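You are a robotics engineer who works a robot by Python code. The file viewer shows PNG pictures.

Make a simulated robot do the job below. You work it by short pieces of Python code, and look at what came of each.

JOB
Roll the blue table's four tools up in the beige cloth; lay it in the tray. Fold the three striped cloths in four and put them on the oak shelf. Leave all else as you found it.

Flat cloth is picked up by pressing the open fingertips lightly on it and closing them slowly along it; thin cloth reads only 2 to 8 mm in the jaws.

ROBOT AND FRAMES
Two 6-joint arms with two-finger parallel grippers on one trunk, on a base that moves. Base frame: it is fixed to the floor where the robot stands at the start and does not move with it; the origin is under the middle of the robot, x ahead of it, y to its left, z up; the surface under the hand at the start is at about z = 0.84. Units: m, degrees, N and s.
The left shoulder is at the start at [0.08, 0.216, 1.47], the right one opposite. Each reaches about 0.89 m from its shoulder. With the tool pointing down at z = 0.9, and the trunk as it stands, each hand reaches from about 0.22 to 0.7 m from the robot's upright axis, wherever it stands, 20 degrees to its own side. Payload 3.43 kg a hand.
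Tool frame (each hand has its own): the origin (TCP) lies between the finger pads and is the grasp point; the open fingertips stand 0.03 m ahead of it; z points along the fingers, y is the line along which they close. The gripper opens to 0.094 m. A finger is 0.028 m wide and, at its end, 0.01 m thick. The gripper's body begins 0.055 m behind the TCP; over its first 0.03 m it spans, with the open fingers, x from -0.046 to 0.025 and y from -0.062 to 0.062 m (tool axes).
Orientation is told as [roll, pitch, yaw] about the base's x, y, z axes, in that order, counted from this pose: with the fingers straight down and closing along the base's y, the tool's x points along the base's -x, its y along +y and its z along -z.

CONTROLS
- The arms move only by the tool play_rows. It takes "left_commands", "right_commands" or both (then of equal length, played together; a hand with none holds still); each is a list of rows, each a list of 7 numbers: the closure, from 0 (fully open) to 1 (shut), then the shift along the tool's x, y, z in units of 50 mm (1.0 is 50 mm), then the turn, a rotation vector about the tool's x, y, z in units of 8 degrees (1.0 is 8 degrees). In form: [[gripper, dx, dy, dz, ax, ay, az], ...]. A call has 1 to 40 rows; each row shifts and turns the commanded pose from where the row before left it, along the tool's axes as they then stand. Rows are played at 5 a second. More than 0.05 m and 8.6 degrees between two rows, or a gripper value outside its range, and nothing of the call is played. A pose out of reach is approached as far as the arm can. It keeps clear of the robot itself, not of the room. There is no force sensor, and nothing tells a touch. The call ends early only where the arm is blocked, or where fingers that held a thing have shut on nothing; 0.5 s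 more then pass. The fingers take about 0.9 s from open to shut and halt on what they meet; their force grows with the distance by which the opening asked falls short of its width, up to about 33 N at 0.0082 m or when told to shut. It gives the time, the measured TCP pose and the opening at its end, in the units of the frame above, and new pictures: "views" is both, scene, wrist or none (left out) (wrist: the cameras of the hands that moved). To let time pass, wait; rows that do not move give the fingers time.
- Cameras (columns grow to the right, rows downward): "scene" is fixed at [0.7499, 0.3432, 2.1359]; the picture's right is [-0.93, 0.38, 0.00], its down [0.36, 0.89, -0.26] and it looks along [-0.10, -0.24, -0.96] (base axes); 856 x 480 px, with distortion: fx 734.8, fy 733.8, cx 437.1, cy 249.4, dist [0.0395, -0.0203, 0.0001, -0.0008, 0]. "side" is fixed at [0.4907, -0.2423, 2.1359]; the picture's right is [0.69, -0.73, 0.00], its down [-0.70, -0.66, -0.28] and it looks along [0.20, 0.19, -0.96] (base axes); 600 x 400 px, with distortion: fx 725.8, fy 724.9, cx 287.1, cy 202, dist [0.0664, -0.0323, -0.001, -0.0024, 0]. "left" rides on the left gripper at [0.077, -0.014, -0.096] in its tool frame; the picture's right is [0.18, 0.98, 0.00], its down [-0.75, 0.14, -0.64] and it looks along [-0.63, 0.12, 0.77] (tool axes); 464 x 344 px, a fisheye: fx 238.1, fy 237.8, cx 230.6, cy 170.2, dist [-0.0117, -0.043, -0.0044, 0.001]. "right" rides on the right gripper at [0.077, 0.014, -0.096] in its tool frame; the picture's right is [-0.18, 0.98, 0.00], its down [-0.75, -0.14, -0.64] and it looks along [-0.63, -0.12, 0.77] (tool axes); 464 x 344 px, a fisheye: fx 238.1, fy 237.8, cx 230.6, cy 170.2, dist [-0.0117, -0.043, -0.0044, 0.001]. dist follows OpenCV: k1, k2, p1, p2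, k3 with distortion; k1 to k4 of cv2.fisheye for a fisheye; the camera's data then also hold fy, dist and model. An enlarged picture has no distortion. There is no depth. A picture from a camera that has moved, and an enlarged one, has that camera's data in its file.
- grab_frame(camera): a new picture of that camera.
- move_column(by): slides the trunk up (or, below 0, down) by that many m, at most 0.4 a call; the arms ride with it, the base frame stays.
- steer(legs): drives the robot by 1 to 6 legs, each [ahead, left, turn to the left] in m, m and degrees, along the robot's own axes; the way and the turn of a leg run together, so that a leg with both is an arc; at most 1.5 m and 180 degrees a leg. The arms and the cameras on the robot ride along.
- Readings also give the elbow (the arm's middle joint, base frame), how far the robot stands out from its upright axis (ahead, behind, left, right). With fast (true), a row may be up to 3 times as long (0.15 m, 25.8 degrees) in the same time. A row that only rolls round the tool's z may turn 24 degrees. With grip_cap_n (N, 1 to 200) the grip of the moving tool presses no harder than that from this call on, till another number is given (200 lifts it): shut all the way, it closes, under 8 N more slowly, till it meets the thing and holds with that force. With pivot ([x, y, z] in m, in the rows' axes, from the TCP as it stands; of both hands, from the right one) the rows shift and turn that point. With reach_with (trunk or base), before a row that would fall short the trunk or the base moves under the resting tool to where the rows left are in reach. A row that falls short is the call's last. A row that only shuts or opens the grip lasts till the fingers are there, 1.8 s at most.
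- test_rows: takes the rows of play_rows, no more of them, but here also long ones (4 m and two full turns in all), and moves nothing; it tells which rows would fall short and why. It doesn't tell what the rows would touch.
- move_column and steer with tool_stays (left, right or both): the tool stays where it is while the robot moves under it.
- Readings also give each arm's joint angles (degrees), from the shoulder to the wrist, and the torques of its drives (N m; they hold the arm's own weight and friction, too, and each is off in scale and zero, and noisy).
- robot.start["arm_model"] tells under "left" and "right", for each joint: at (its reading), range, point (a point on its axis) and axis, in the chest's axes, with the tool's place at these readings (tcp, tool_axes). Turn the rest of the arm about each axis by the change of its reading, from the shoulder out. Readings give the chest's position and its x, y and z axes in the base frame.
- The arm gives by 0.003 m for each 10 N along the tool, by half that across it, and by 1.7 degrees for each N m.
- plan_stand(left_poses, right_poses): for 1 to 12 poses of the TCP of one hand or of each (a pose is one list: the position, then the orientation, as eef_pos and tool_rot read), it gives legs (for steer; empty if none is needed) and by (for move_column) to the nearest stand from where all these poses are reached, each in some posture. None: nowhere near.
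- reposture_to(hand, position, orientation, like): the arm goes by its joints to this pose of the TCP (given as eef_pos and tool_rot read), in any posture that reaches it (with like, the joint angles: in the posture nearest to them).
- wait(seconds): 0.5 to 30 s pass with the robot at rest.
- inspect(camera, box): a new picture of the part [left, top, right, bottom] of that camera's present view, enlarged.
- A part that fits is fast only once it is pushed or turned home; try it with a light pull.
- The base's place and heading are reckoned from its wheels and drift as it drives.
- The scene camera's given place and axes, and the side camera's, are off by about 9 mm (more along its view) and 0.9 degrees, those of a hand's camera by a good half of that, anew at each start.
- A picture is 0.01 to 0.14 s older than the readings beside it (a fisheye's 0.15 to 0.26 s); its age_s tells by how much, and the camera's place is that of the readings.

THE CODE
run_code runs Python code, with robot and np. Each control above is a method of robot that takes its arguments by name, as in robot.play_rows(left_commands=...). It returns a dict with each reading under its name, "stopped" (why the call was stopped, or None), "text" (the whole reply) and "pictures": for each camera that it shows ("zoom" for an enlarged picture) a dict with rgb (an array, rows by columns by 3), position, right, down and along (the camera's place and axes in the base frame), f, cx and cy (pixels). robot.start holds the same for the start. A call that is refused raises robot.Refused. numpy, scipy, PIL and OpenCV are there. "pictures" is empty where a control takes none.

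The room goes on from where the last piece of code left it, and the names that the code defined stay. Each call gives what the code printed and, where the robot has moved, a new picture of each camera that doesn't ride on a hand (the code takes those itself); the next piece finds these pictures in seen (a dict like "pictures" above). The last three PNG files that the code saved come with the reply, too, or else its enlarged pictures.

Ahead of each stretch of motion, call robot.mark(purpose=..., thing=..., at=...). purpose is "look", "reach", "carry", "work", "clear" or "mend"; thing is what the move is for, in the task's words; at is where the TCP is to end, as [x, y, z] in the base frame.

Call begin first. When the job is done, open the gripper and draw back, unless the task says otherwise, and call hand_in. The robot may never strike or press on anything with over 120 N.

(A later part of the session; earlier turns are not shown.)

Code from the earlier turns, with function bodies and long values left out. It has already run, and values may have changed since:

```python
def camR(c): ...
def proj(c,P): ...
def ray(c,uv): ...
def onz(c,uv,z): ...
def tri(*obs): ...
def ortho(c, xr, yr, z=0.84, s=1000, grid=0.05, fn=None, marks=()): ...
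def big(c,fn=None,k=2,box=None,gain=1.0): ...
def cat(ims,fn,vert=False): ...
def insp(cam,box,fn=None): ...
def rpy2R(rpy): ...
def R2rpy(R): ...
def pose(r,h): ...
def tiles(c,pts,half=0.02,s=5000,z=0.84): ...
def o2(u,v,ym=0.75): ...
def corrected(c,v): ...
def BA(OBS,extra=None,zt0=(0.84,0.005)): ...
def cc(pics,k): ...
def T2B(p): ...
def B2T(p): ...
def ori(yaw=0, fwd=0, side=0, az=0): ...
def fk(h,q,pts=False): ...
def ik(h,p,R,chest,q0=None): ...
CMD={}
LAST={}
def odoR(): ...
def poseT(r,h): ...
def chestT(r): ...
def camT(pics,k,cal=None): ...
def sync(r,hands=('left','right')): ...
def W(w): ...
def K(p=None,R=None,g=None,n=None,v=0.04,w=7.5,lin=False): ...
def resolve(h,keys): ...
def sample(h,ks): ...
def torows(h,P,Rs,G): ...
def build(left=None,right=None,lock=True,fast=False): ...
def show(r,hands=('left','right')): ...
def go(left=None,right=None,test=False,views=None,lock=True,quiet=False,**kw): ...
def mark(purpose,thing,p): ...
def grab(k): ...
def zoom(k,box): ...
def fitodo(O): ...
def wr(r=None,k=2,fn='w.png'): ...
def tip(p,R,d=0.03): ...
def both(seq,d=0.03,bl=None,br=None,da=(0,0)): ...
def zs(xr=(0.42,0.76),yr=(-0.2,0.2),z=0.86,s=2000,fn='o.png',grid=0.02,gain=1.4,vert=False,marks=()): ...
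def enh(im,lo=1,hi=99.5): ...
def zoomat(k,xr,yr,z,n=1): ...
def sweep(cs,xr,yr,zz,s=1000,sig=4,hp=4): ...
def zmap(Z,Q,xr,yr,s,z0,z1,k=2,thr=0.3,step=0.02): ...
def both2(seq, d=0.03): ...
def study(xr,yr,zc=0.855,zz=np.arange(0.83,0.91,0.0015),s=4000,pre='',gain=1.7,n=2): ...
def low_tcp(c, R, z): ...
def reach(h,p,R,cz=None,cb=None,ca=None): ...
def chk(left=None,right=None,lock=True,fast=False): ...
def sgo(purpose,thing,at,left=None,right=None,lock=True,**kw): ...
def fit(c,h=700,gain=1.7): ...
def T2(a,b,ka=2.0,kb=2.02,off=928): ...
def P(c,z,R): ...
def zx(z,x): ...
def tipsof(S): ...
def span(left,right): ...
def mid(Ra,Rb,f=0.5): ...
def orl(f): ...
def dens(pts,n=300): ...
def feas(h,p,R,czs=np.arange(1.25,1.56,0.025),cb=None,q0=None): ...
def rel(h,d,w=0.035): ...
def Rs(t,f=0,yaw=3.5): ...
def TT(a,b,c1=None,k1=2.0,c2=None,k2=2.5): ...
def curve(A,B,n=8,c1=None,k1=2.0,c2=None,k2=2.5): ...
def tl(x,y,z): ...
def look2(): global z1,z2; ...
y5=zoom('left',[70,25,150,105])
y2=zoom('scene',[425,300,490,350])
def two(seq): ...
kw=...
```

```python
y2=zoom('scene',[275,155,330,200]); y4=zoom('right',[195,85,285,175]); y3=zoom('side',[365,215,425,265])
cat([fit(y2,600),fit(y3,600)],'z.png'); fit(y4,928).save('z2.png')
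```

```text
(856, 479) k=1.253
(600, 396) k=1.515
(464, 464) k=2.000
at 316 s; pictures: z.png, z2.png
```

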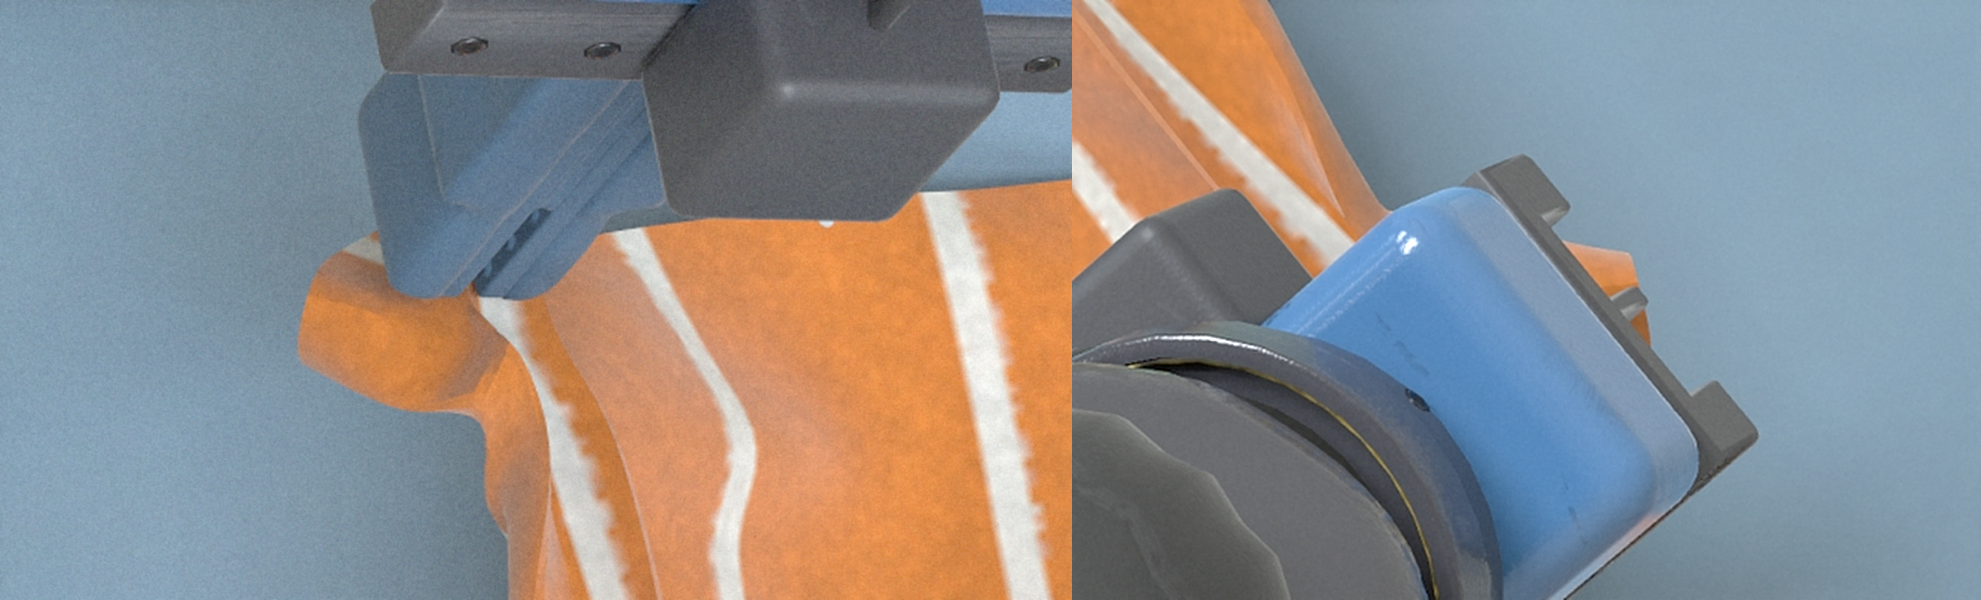

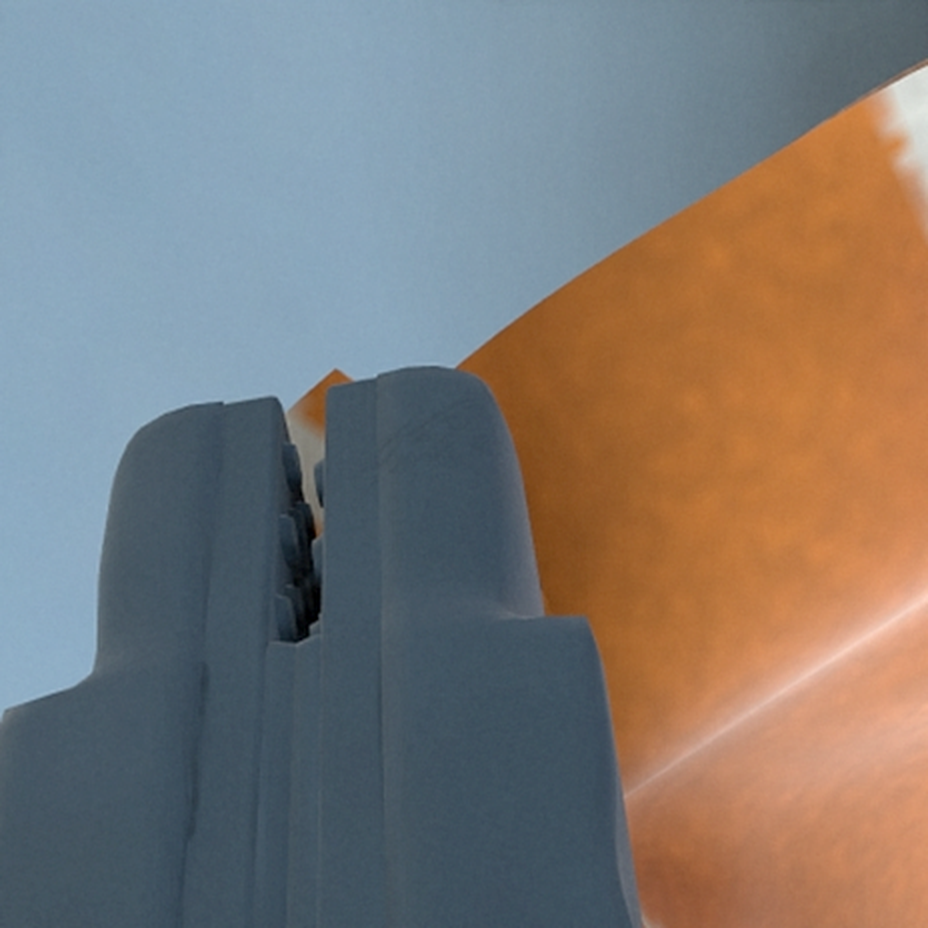

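```python
kw=two([((0.765,0.268,0.932),(0.767,-0.077,0.925),38,4),((0.685,0.267,0.897),(0.692,-0.078,0.893),45,5),((0.618,0.267,0.858),(0.628,-0.079,0.858),50,5)])
r=sgo('work','orange striped cloth',kw['left'][-1]['p'],**kw)
zs((0.56,0.82),(-0.14,0.34),z=0.846,s=3000,fn='o2.png',vert=True); wr()
```

```text
rows 14 t=319.4 stopped=None chest=[ 0.127 -0.001  1.467]
 left p=[0.595  0.2677 0.877 ] err_mm=[-0.1  0.7 -0.3] ang=0.2 w=0.0018 q=[13, -16, 0, 95, 20, -30, -116] tq=[-0.46, 4.52, 0.22, 6.85, 0.21, 0.51, -0.02]
 right p=[ 0.6041 -0.0782  0.8779] err_mm=[-0.9  0.8  0.6] ang=0.4 w=0.0014 q=[-30, -10, 0, 90, -36, -40, -40] tq=[2.05, 6.27, 0.31, 7.39, -0.4, 0.32, -0.1]
at 320 s; pictures: scene, side, o2.png, w.png
```

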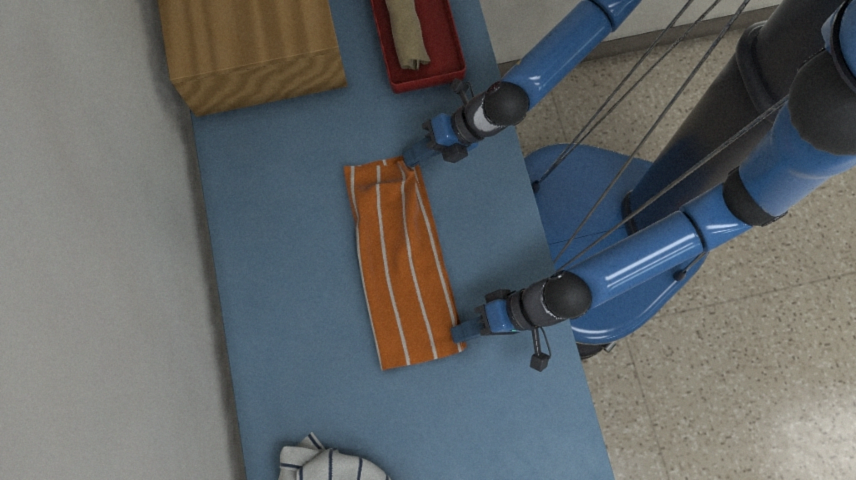

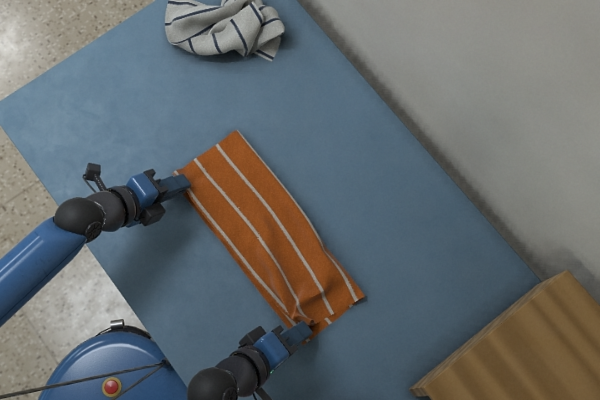

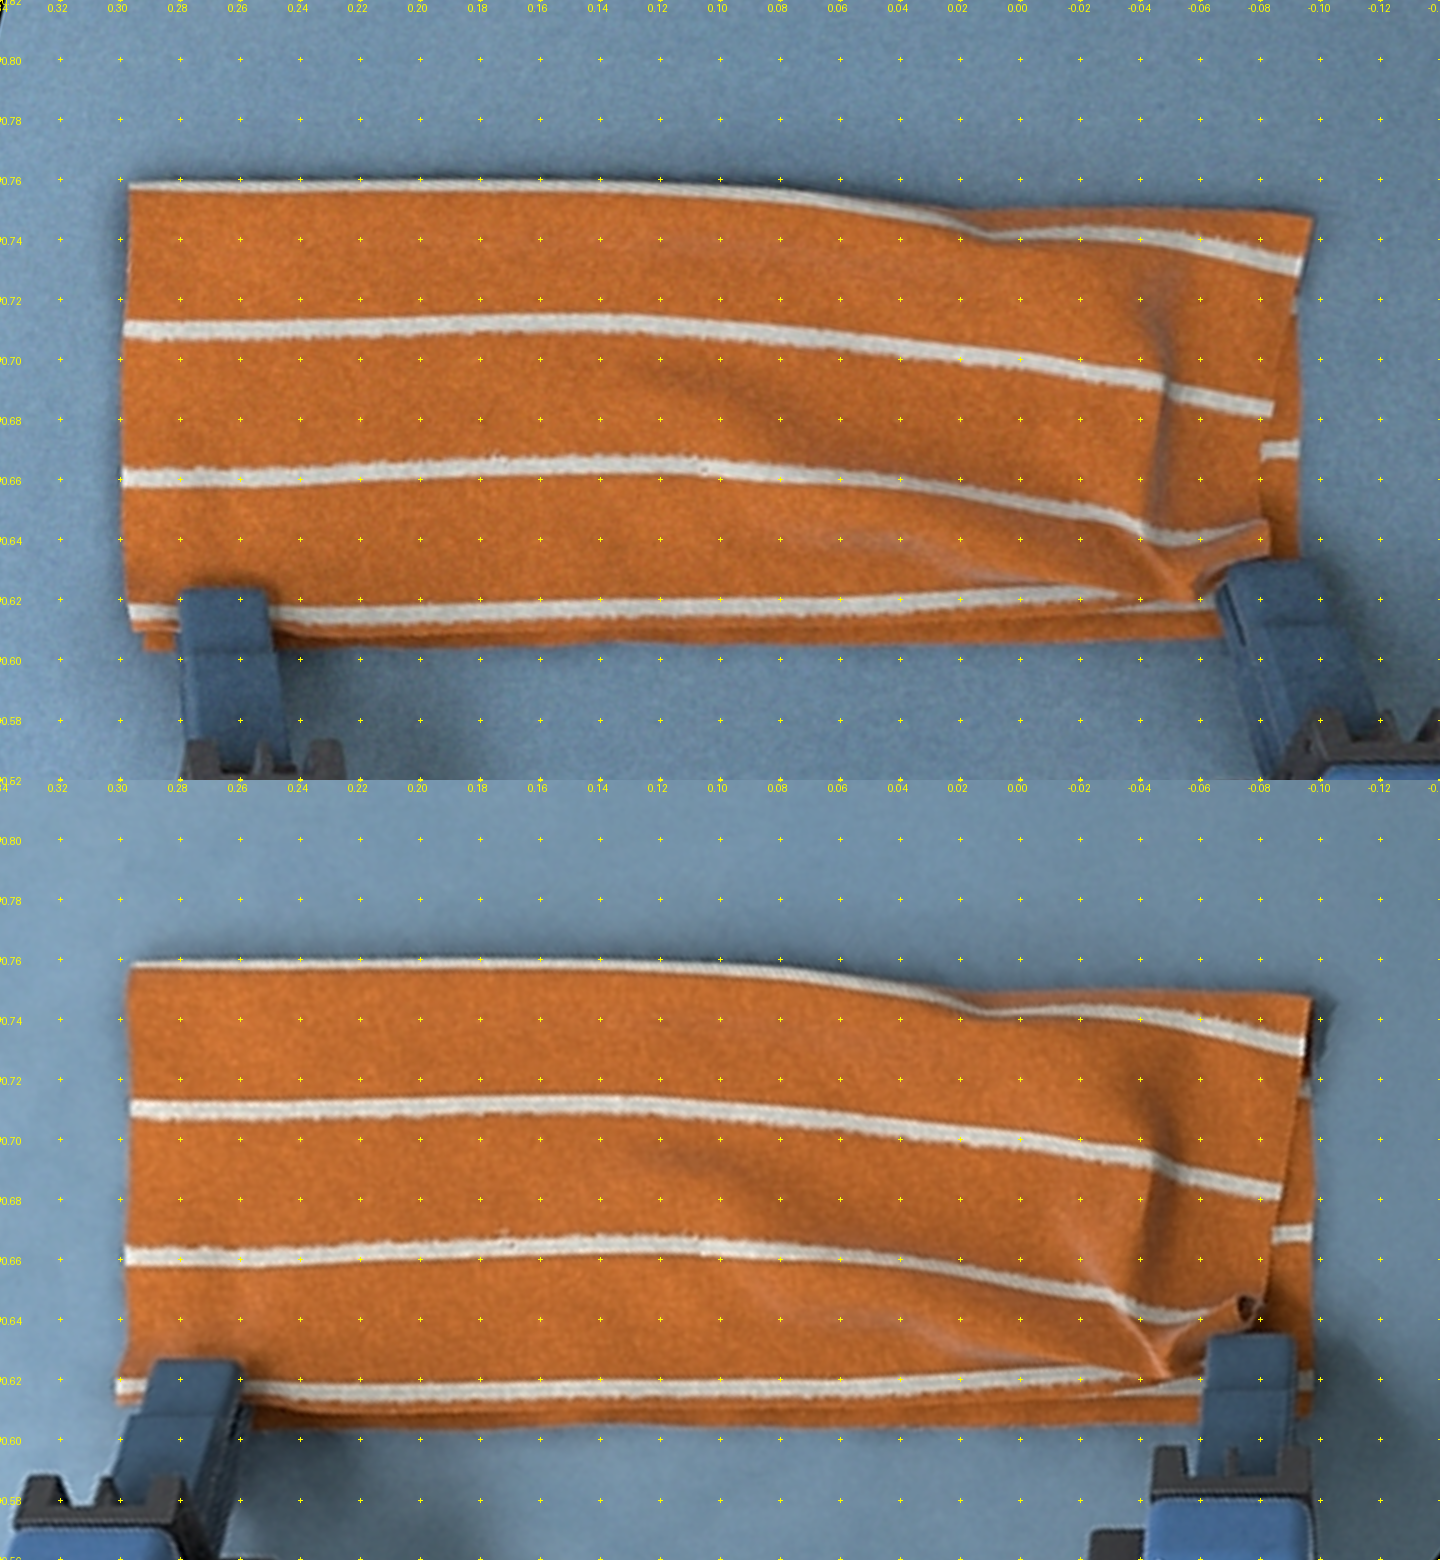

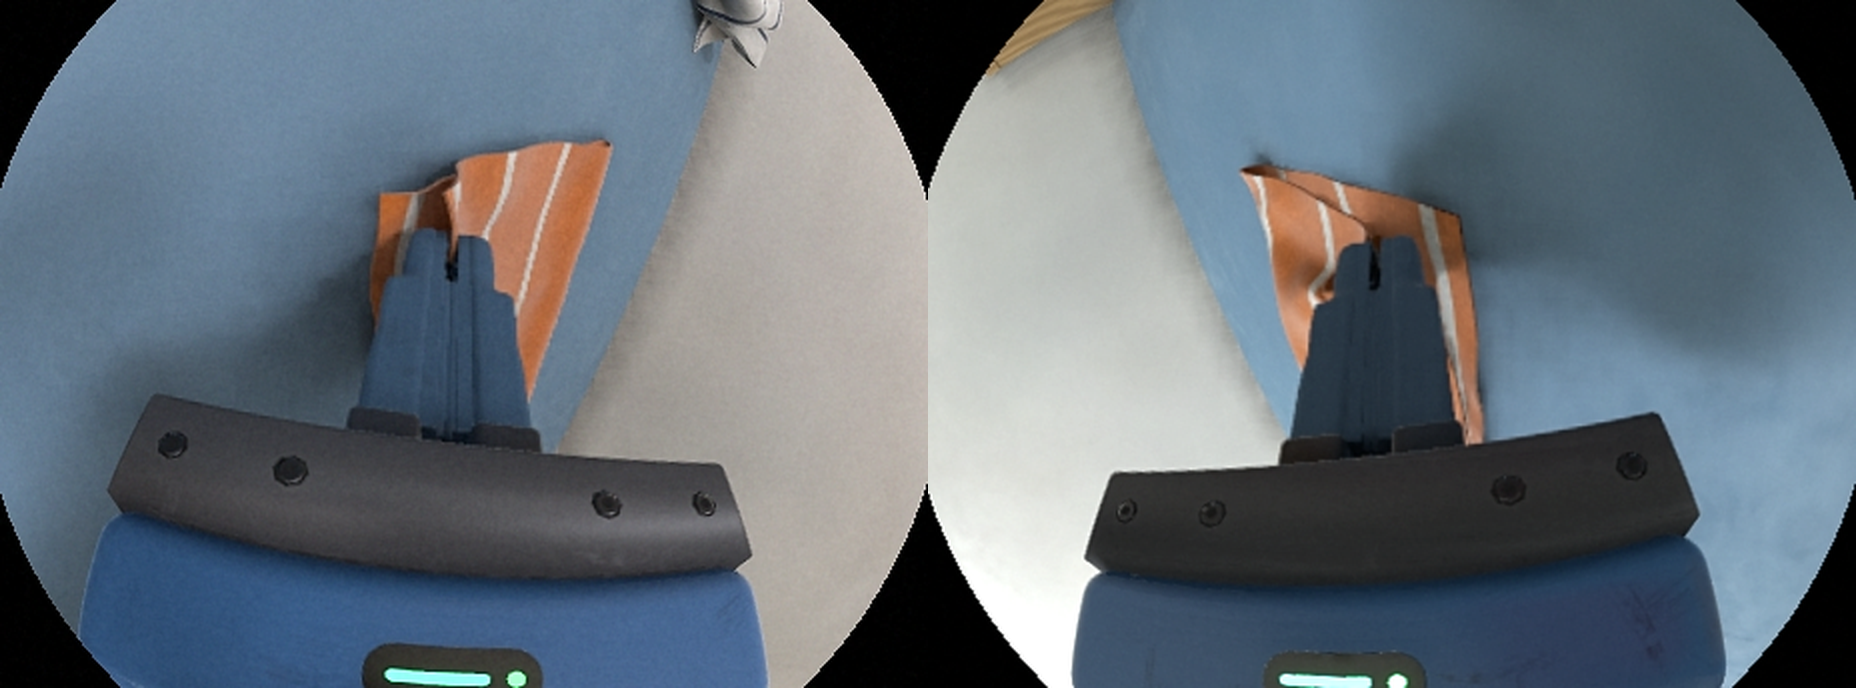

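```python
y2=zoomat('scene',(0.59,0.68),(-0.11,-0.02),0.85,n=2); y3=zoomat('side',(0.59,0.68),(-0.11,-0.02),0.85,n=2); y4=zoom('right',[175,85,285,175]); y5=zoom('left',[165,70,255,170])
cat([fit(y2,600,gain=1.5),fit(y3,600,gain=1.5)],'z.png'); cat([fit(y5,928,gain=1.5),fit(y4,928,gain=1.5)],'z2.png')
```

```text
(856, 479) k=1.253
(600, 396) k=1.515
(464, 464) k=2.000
(464, 464) k=2.000
at 320 s; pictures: z.png, z2.png
```

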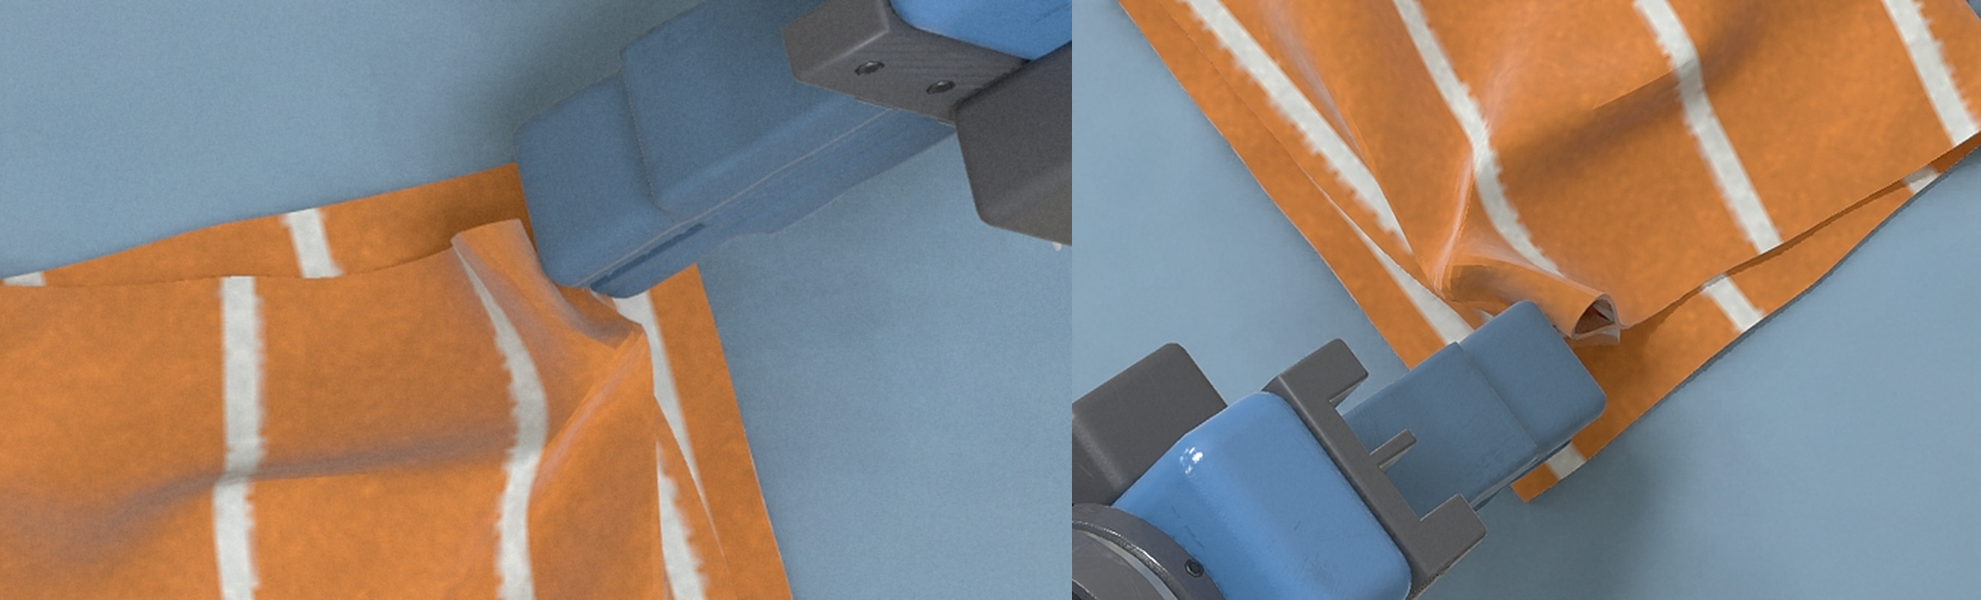

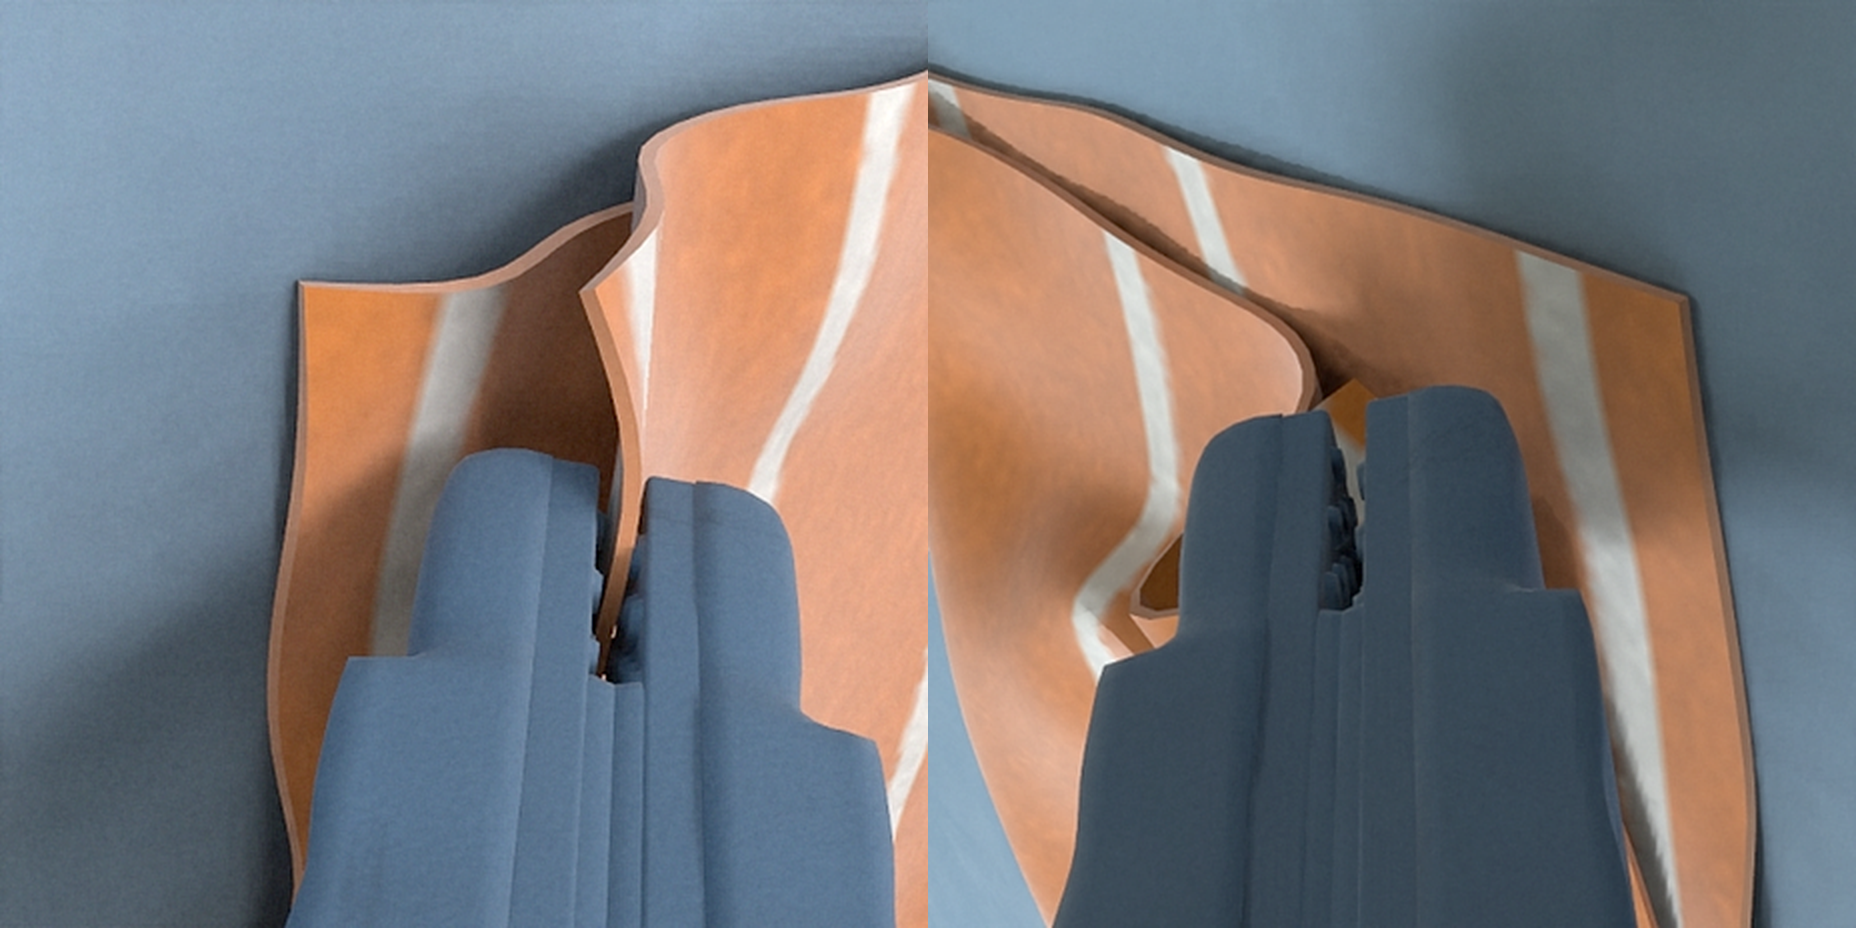

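```python
L=rel('left',(-0.03,0.003,0.003),0.025); Rr=rel('right',(-0.04,-0.008,0.004),0.025)
r=sgo('clear','orange striped cloth',Rr[-1]['p'],left=L,right=Rr)
zs((0.56,0.82),(-0.14,0.34),z=0.846,s=3000,fn='o2.png',vert=True)
y4=zoom('right',[155,65,305,185]); fit(y4,928,gain=1.5).save('z2.png')
```

```text
rows 6 t=321.3 stopped=None chest=[ 0.127 -0.001  1.467]
 left p=[0.5716 0.2709 0.8889] err_mm=[-0.2  0.9  0.6] ang=0.1 w=0.0248 q=[15, -20, 0, 100, 22, -32, -119] tq=[0.12, 4.04, -0.15, 7.19, 0.26, 0.54, 0.04]
 right p=[ 0.5715 -0.0862  0.8896] err_mm=[-0.3  0.8  0.3] ang=0.3 w=0.0254 q=[-32, -16, 0, 97, -37, -43, -38] tq=[1.84, 3.87, 0.24, 7.33, -0.43, 0.42, -0.09]
(464, 464) k=2.000
at 321 s; pictures: scene, side, o2.png, z2.png
```

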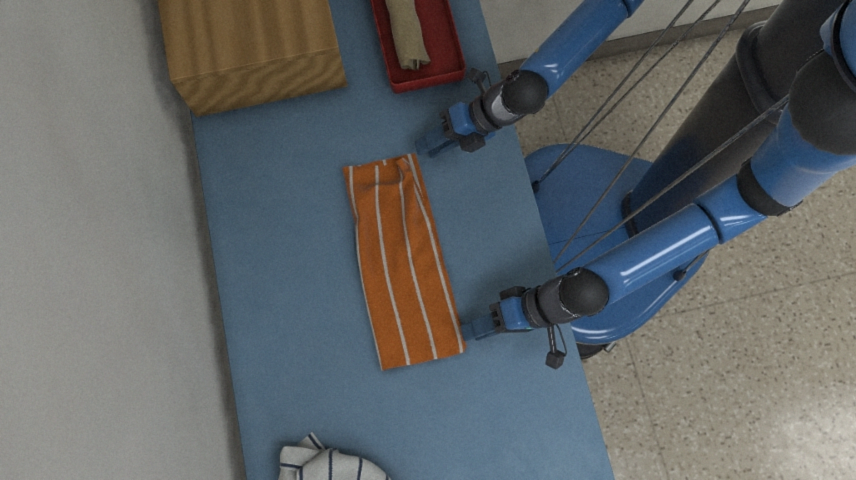

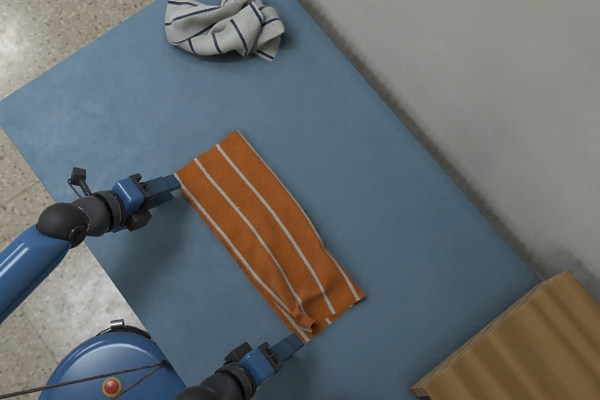

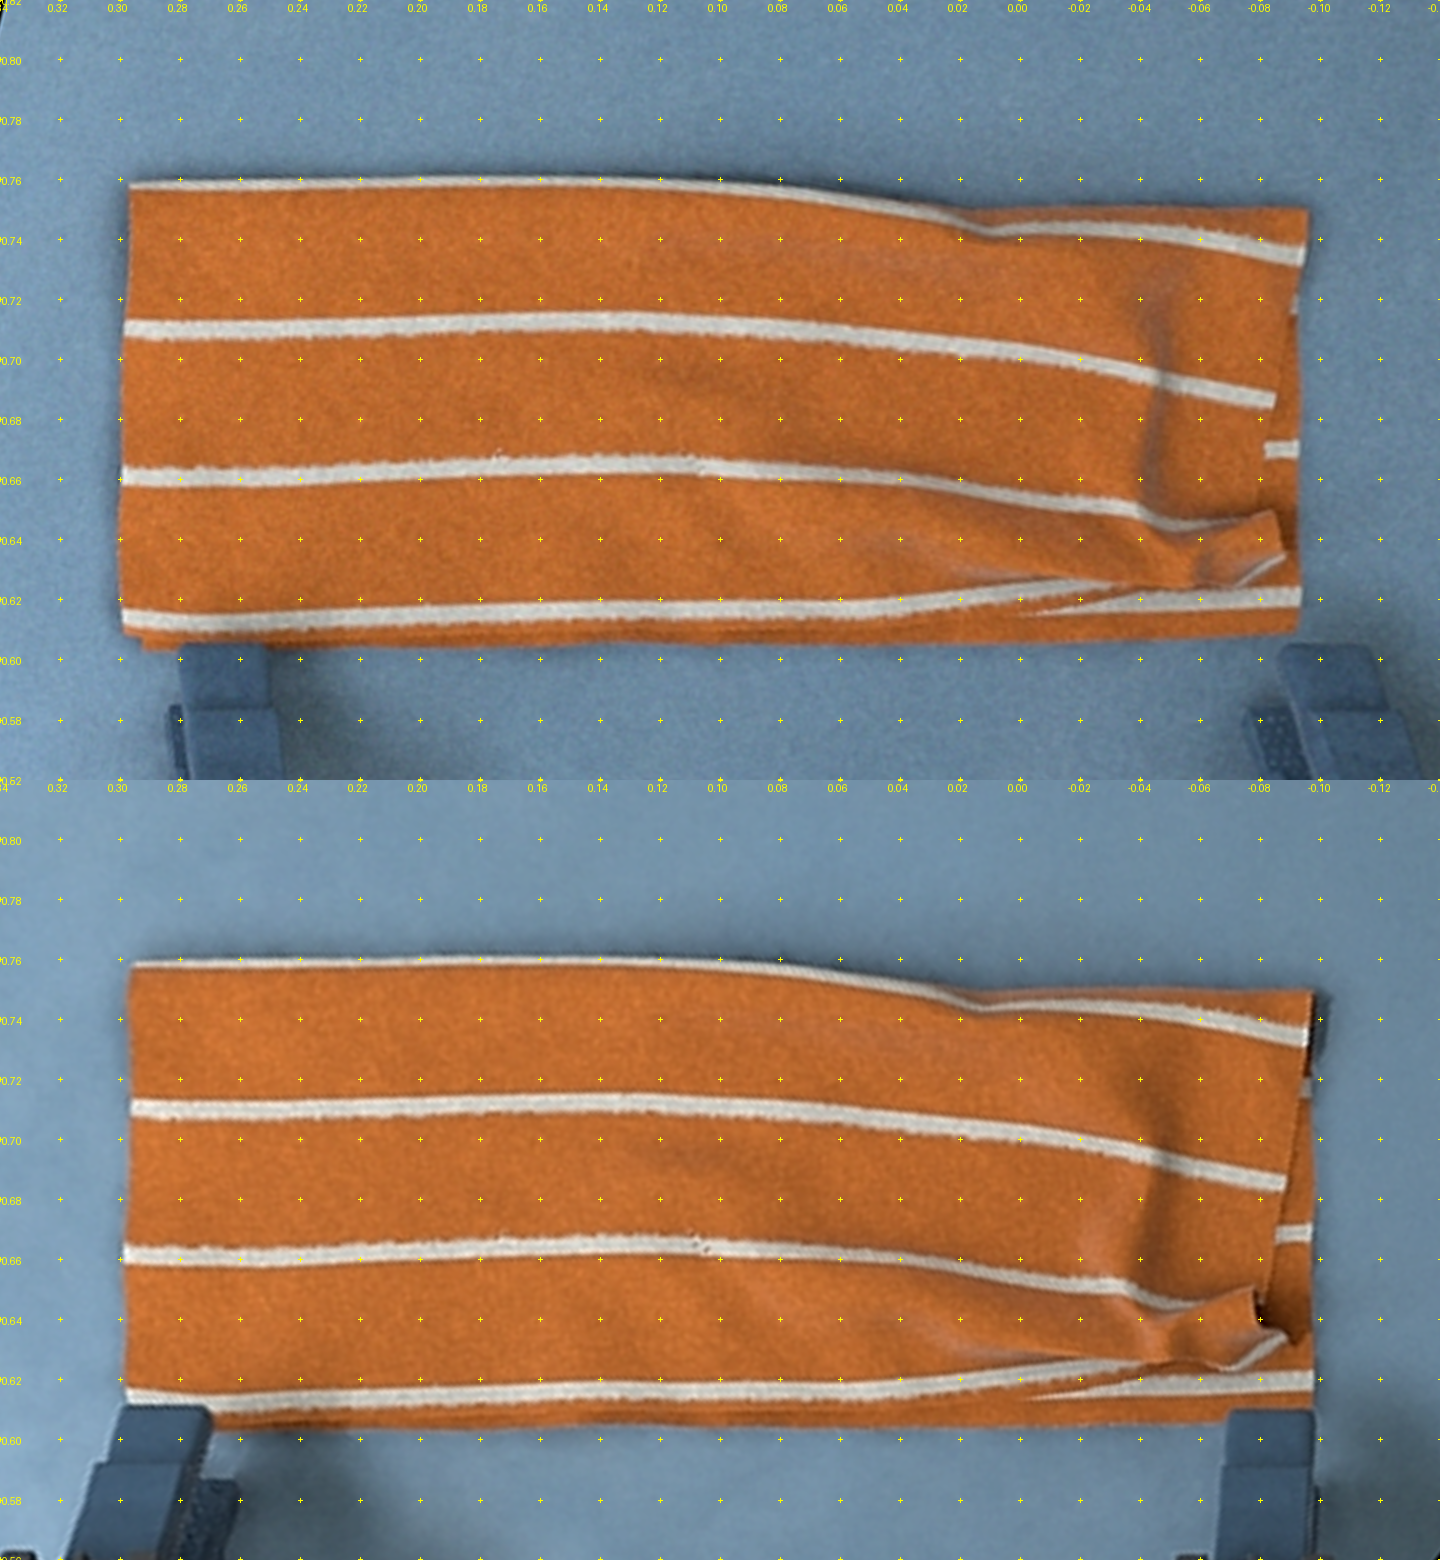

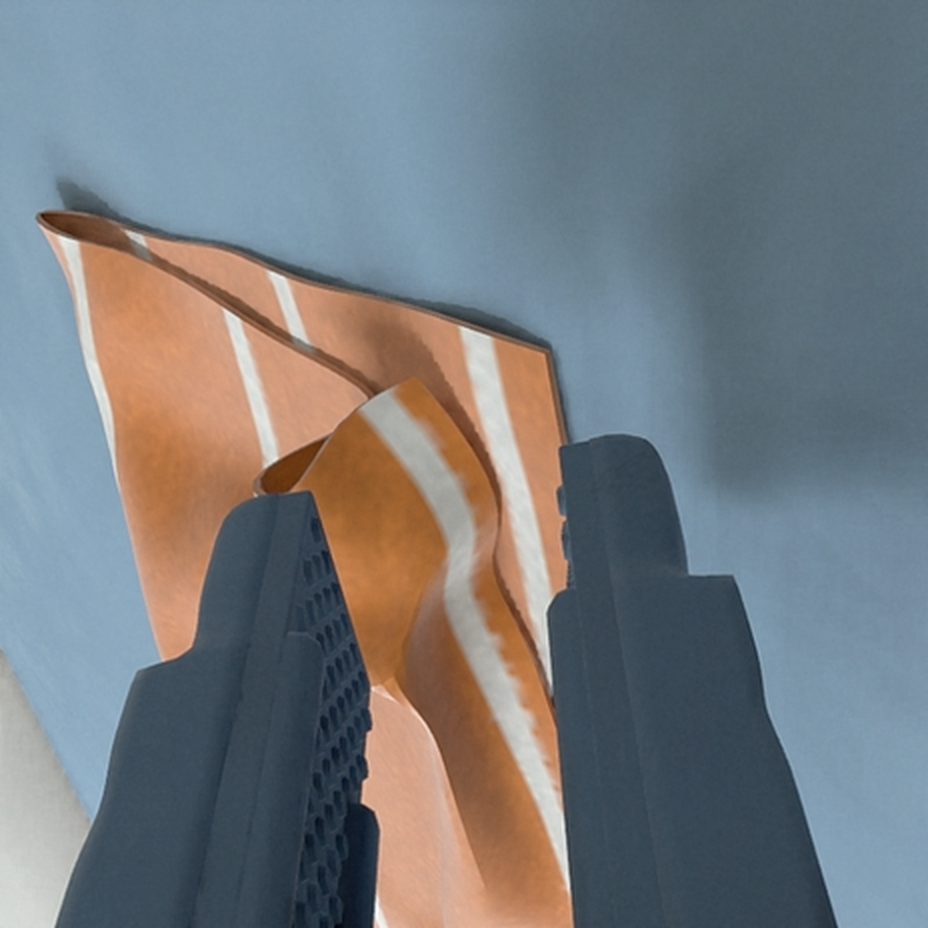

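```python
Rb=ori(90,20)
def ct(a,b,z): return tip((a+0.007,b,z+0.003),Rb)
Rr=[K(ct(0.625,-0.074,0.885),Rb,1.0,n=6),K(ct(0.638,-0.072,0.866),Rb,n=2),K(ct(0.636,-0.072,0.8455),Rb,n=3),K(ct(0.606,-0.074,0.8432),Rb,n=4,lin=True),K(ct(0.598,-0.078,0.87),Rb,n=2)]
L=[K((0.575,0.27,0.93),mid(CMD['left'][1],ori(0,10),0.2),n=3),K((0.60,0.22,0.96),ori(-10,12),W(0.04),n=11)]
r=sgo('mend','orange striped cloth',Rr[-2]['p'],left=L,right=Rr,lock=False)
zs((0.56,0.82),(-0.14,0.34),z=0.846,s=3000,fn='o2.png',vert=True)
y4=zoom('right',[135,45,325,185]); fit(y4,928,gain=1.5).save('z2.png')
```

```text
rows 17 t=325.2 stopped=None chest=[ 0.127 -0.001  1.467]
 left p=[0.5993 0.2205 0.9602] err_mm=[-0.7  0.5  0.2] ang=0.4 w=0.0398 q=[1, 0, 0, 107, 0, -95, -11] tq=[0.3, 9.9, 0.24, 7.05, 0.04, 0.07, -0.05]
 right p=[ 0.5945 -0.0776  0.9012] err_mm=[-0.3  0.4  0. ] ang=0.1 w=0.0000 q=[-24, -2, 0, 96, -8, -76, -66] tq=[1.65, 8.99, 0.24, 7.31, -0.22, 0.19, -0.01]
(464, 464) k=2.000
at 325 s; pictures: scene, side, o2.png, z2.png
```

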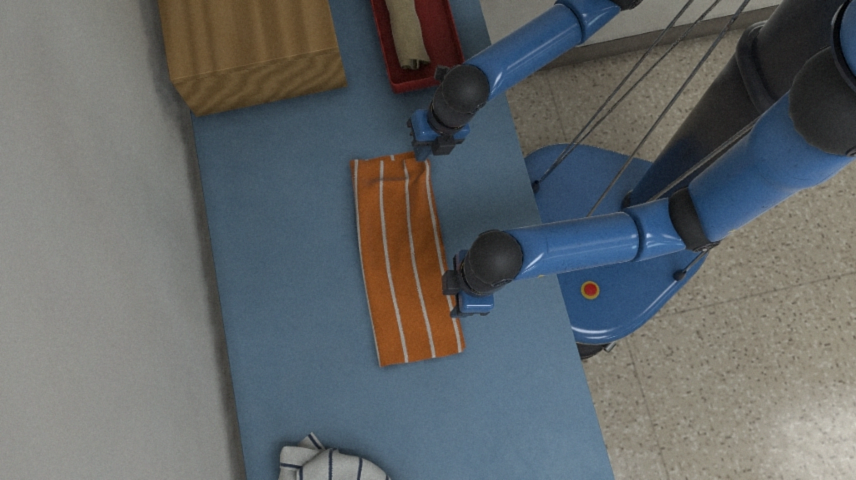

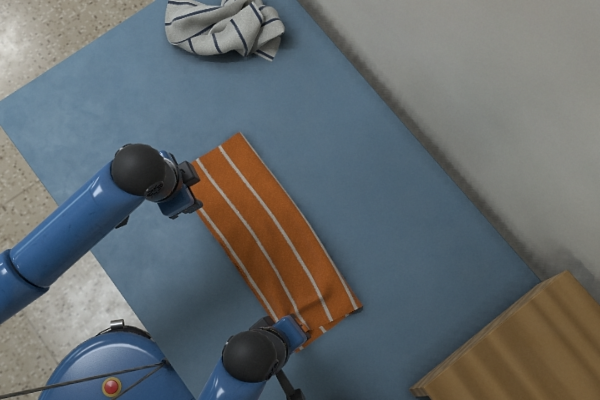

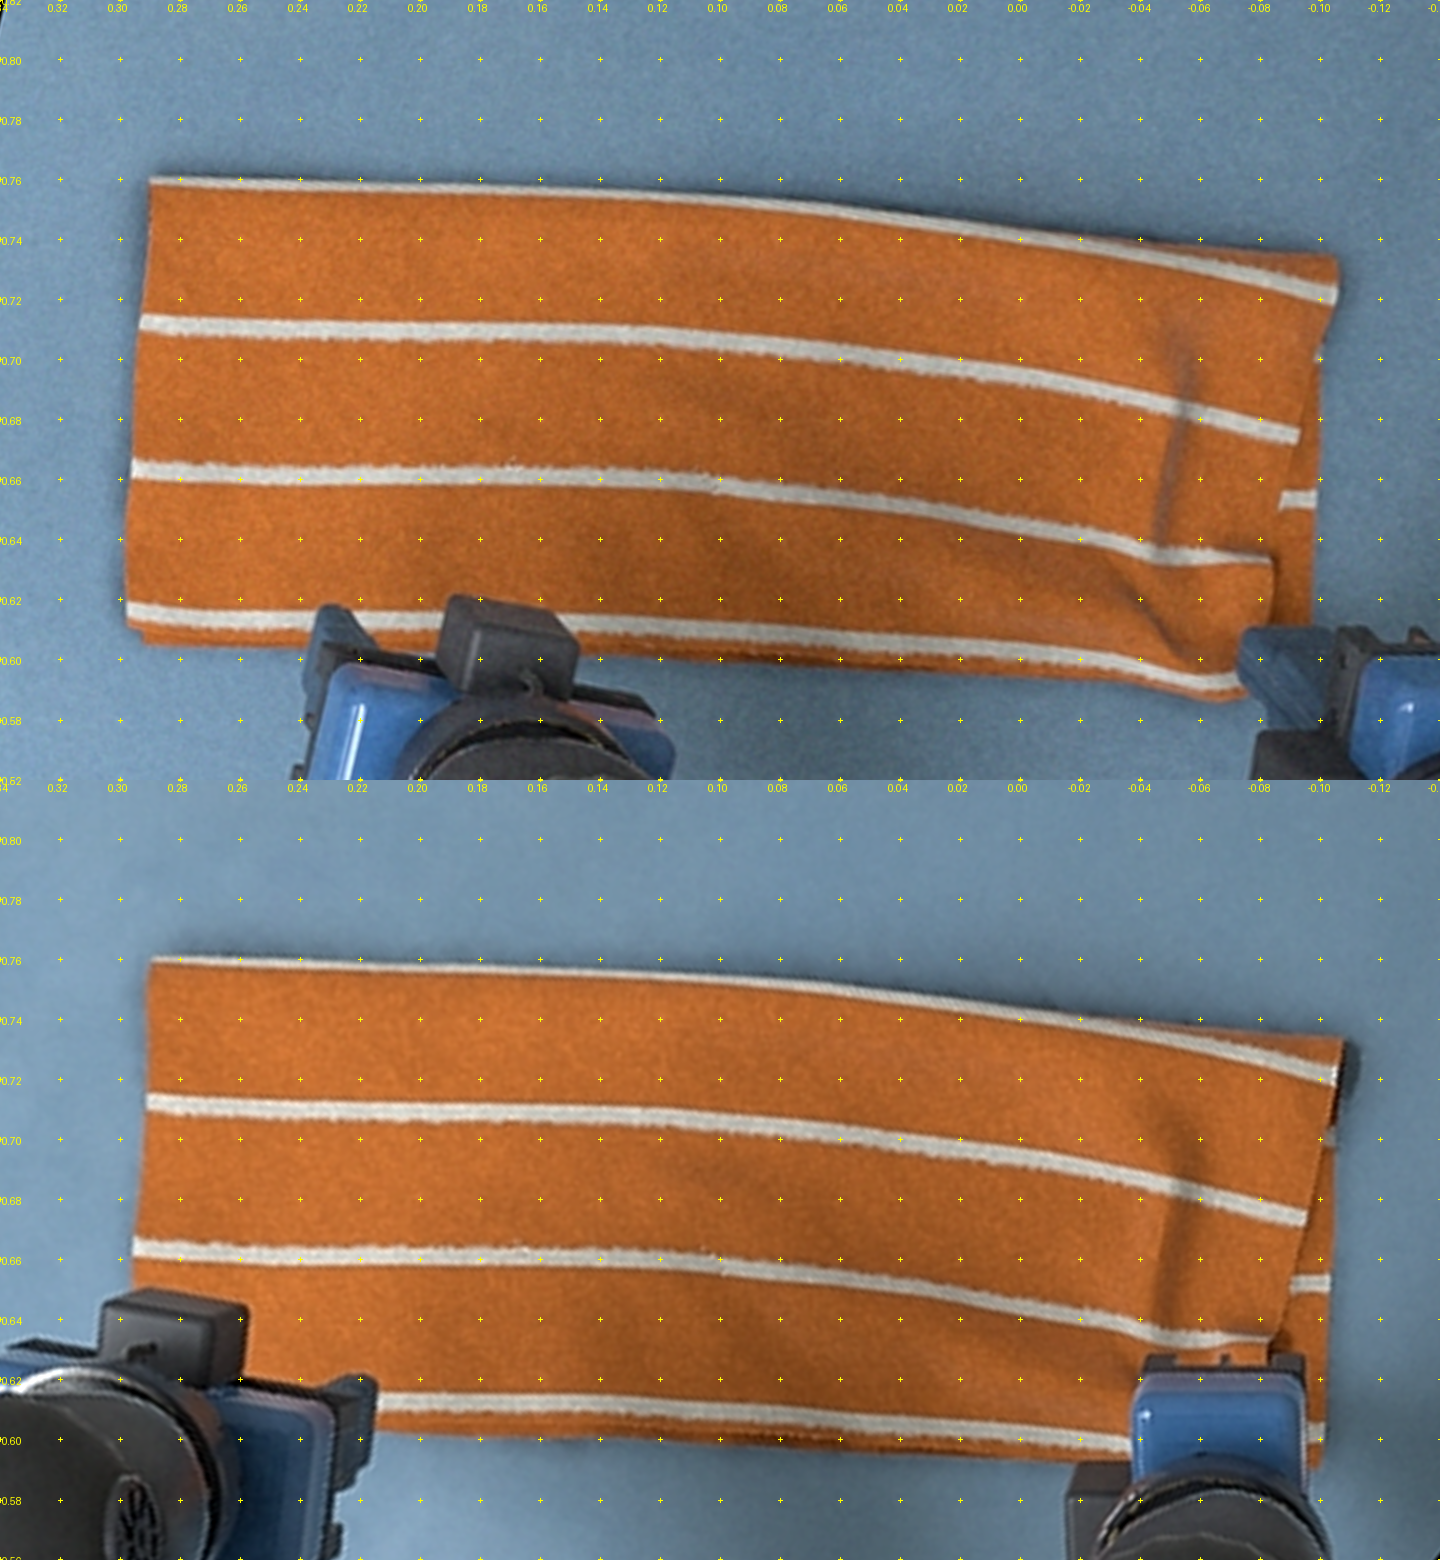

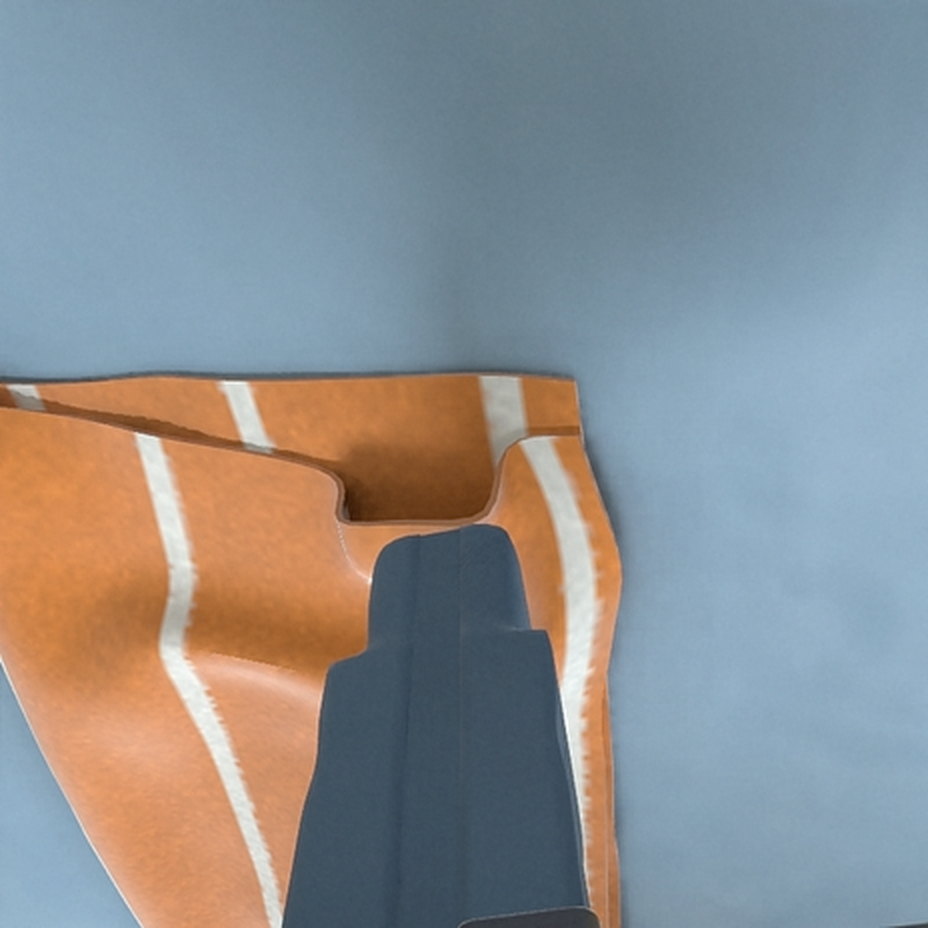

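```python
import inspect as _ins
cat([big(grab('scene'),k=1.3,gain=1.3),big(grab('side'),k=1.4,gain=1.3)],'ov.png')
zs((0.45,1.02),(-0.3,0.62),z=0.845,s=1000,grid=0.05,fn='o.png')
show(LAST['r'])
print(CMD)
```

```text
t=325.2 stopped=None chest=[ 0.127 -0.001  1.467]
 left p=[0.5993 0.2205 0.9602] err_mm=[-0.7  0.5  0.2] ang=0.4 w=0.0398 q=[1, 0, 0, 107, 0, -95, -11] tq=[0.3, 9.9, 0.24, 7.05, 0.04, 0.07, -0.05]
 right p=[ 0.5945 -0.0776  0.9012] err_mm=[-0.3  0.4  0. ] ang=0.1 w=0.0000 q=[-24, -2, 0, 96, -8, -76, -66] tq=[1.65, 8.99, 0.24, 7.31, -0.22, 0.19, -0.01]
{'left': (array([0.6 , 0.22, 0.96]), array([[-0.9633,  0.1699,  0.2079],
       [ 0.1736,  0.9848, -0.    ],
       [-0.2048,  0.0361, -0.9781]])), 'right': (array([ 0.5947, -0.078 ,  0.9012]), array([[-0.    , -0.9397,  0.342 ],
       [-1.    ,  0.    , -0.    ],
       [-0.    , -0.342 , -0.9397]]))}
at 325 s; pictures: ov.png, o.png
```

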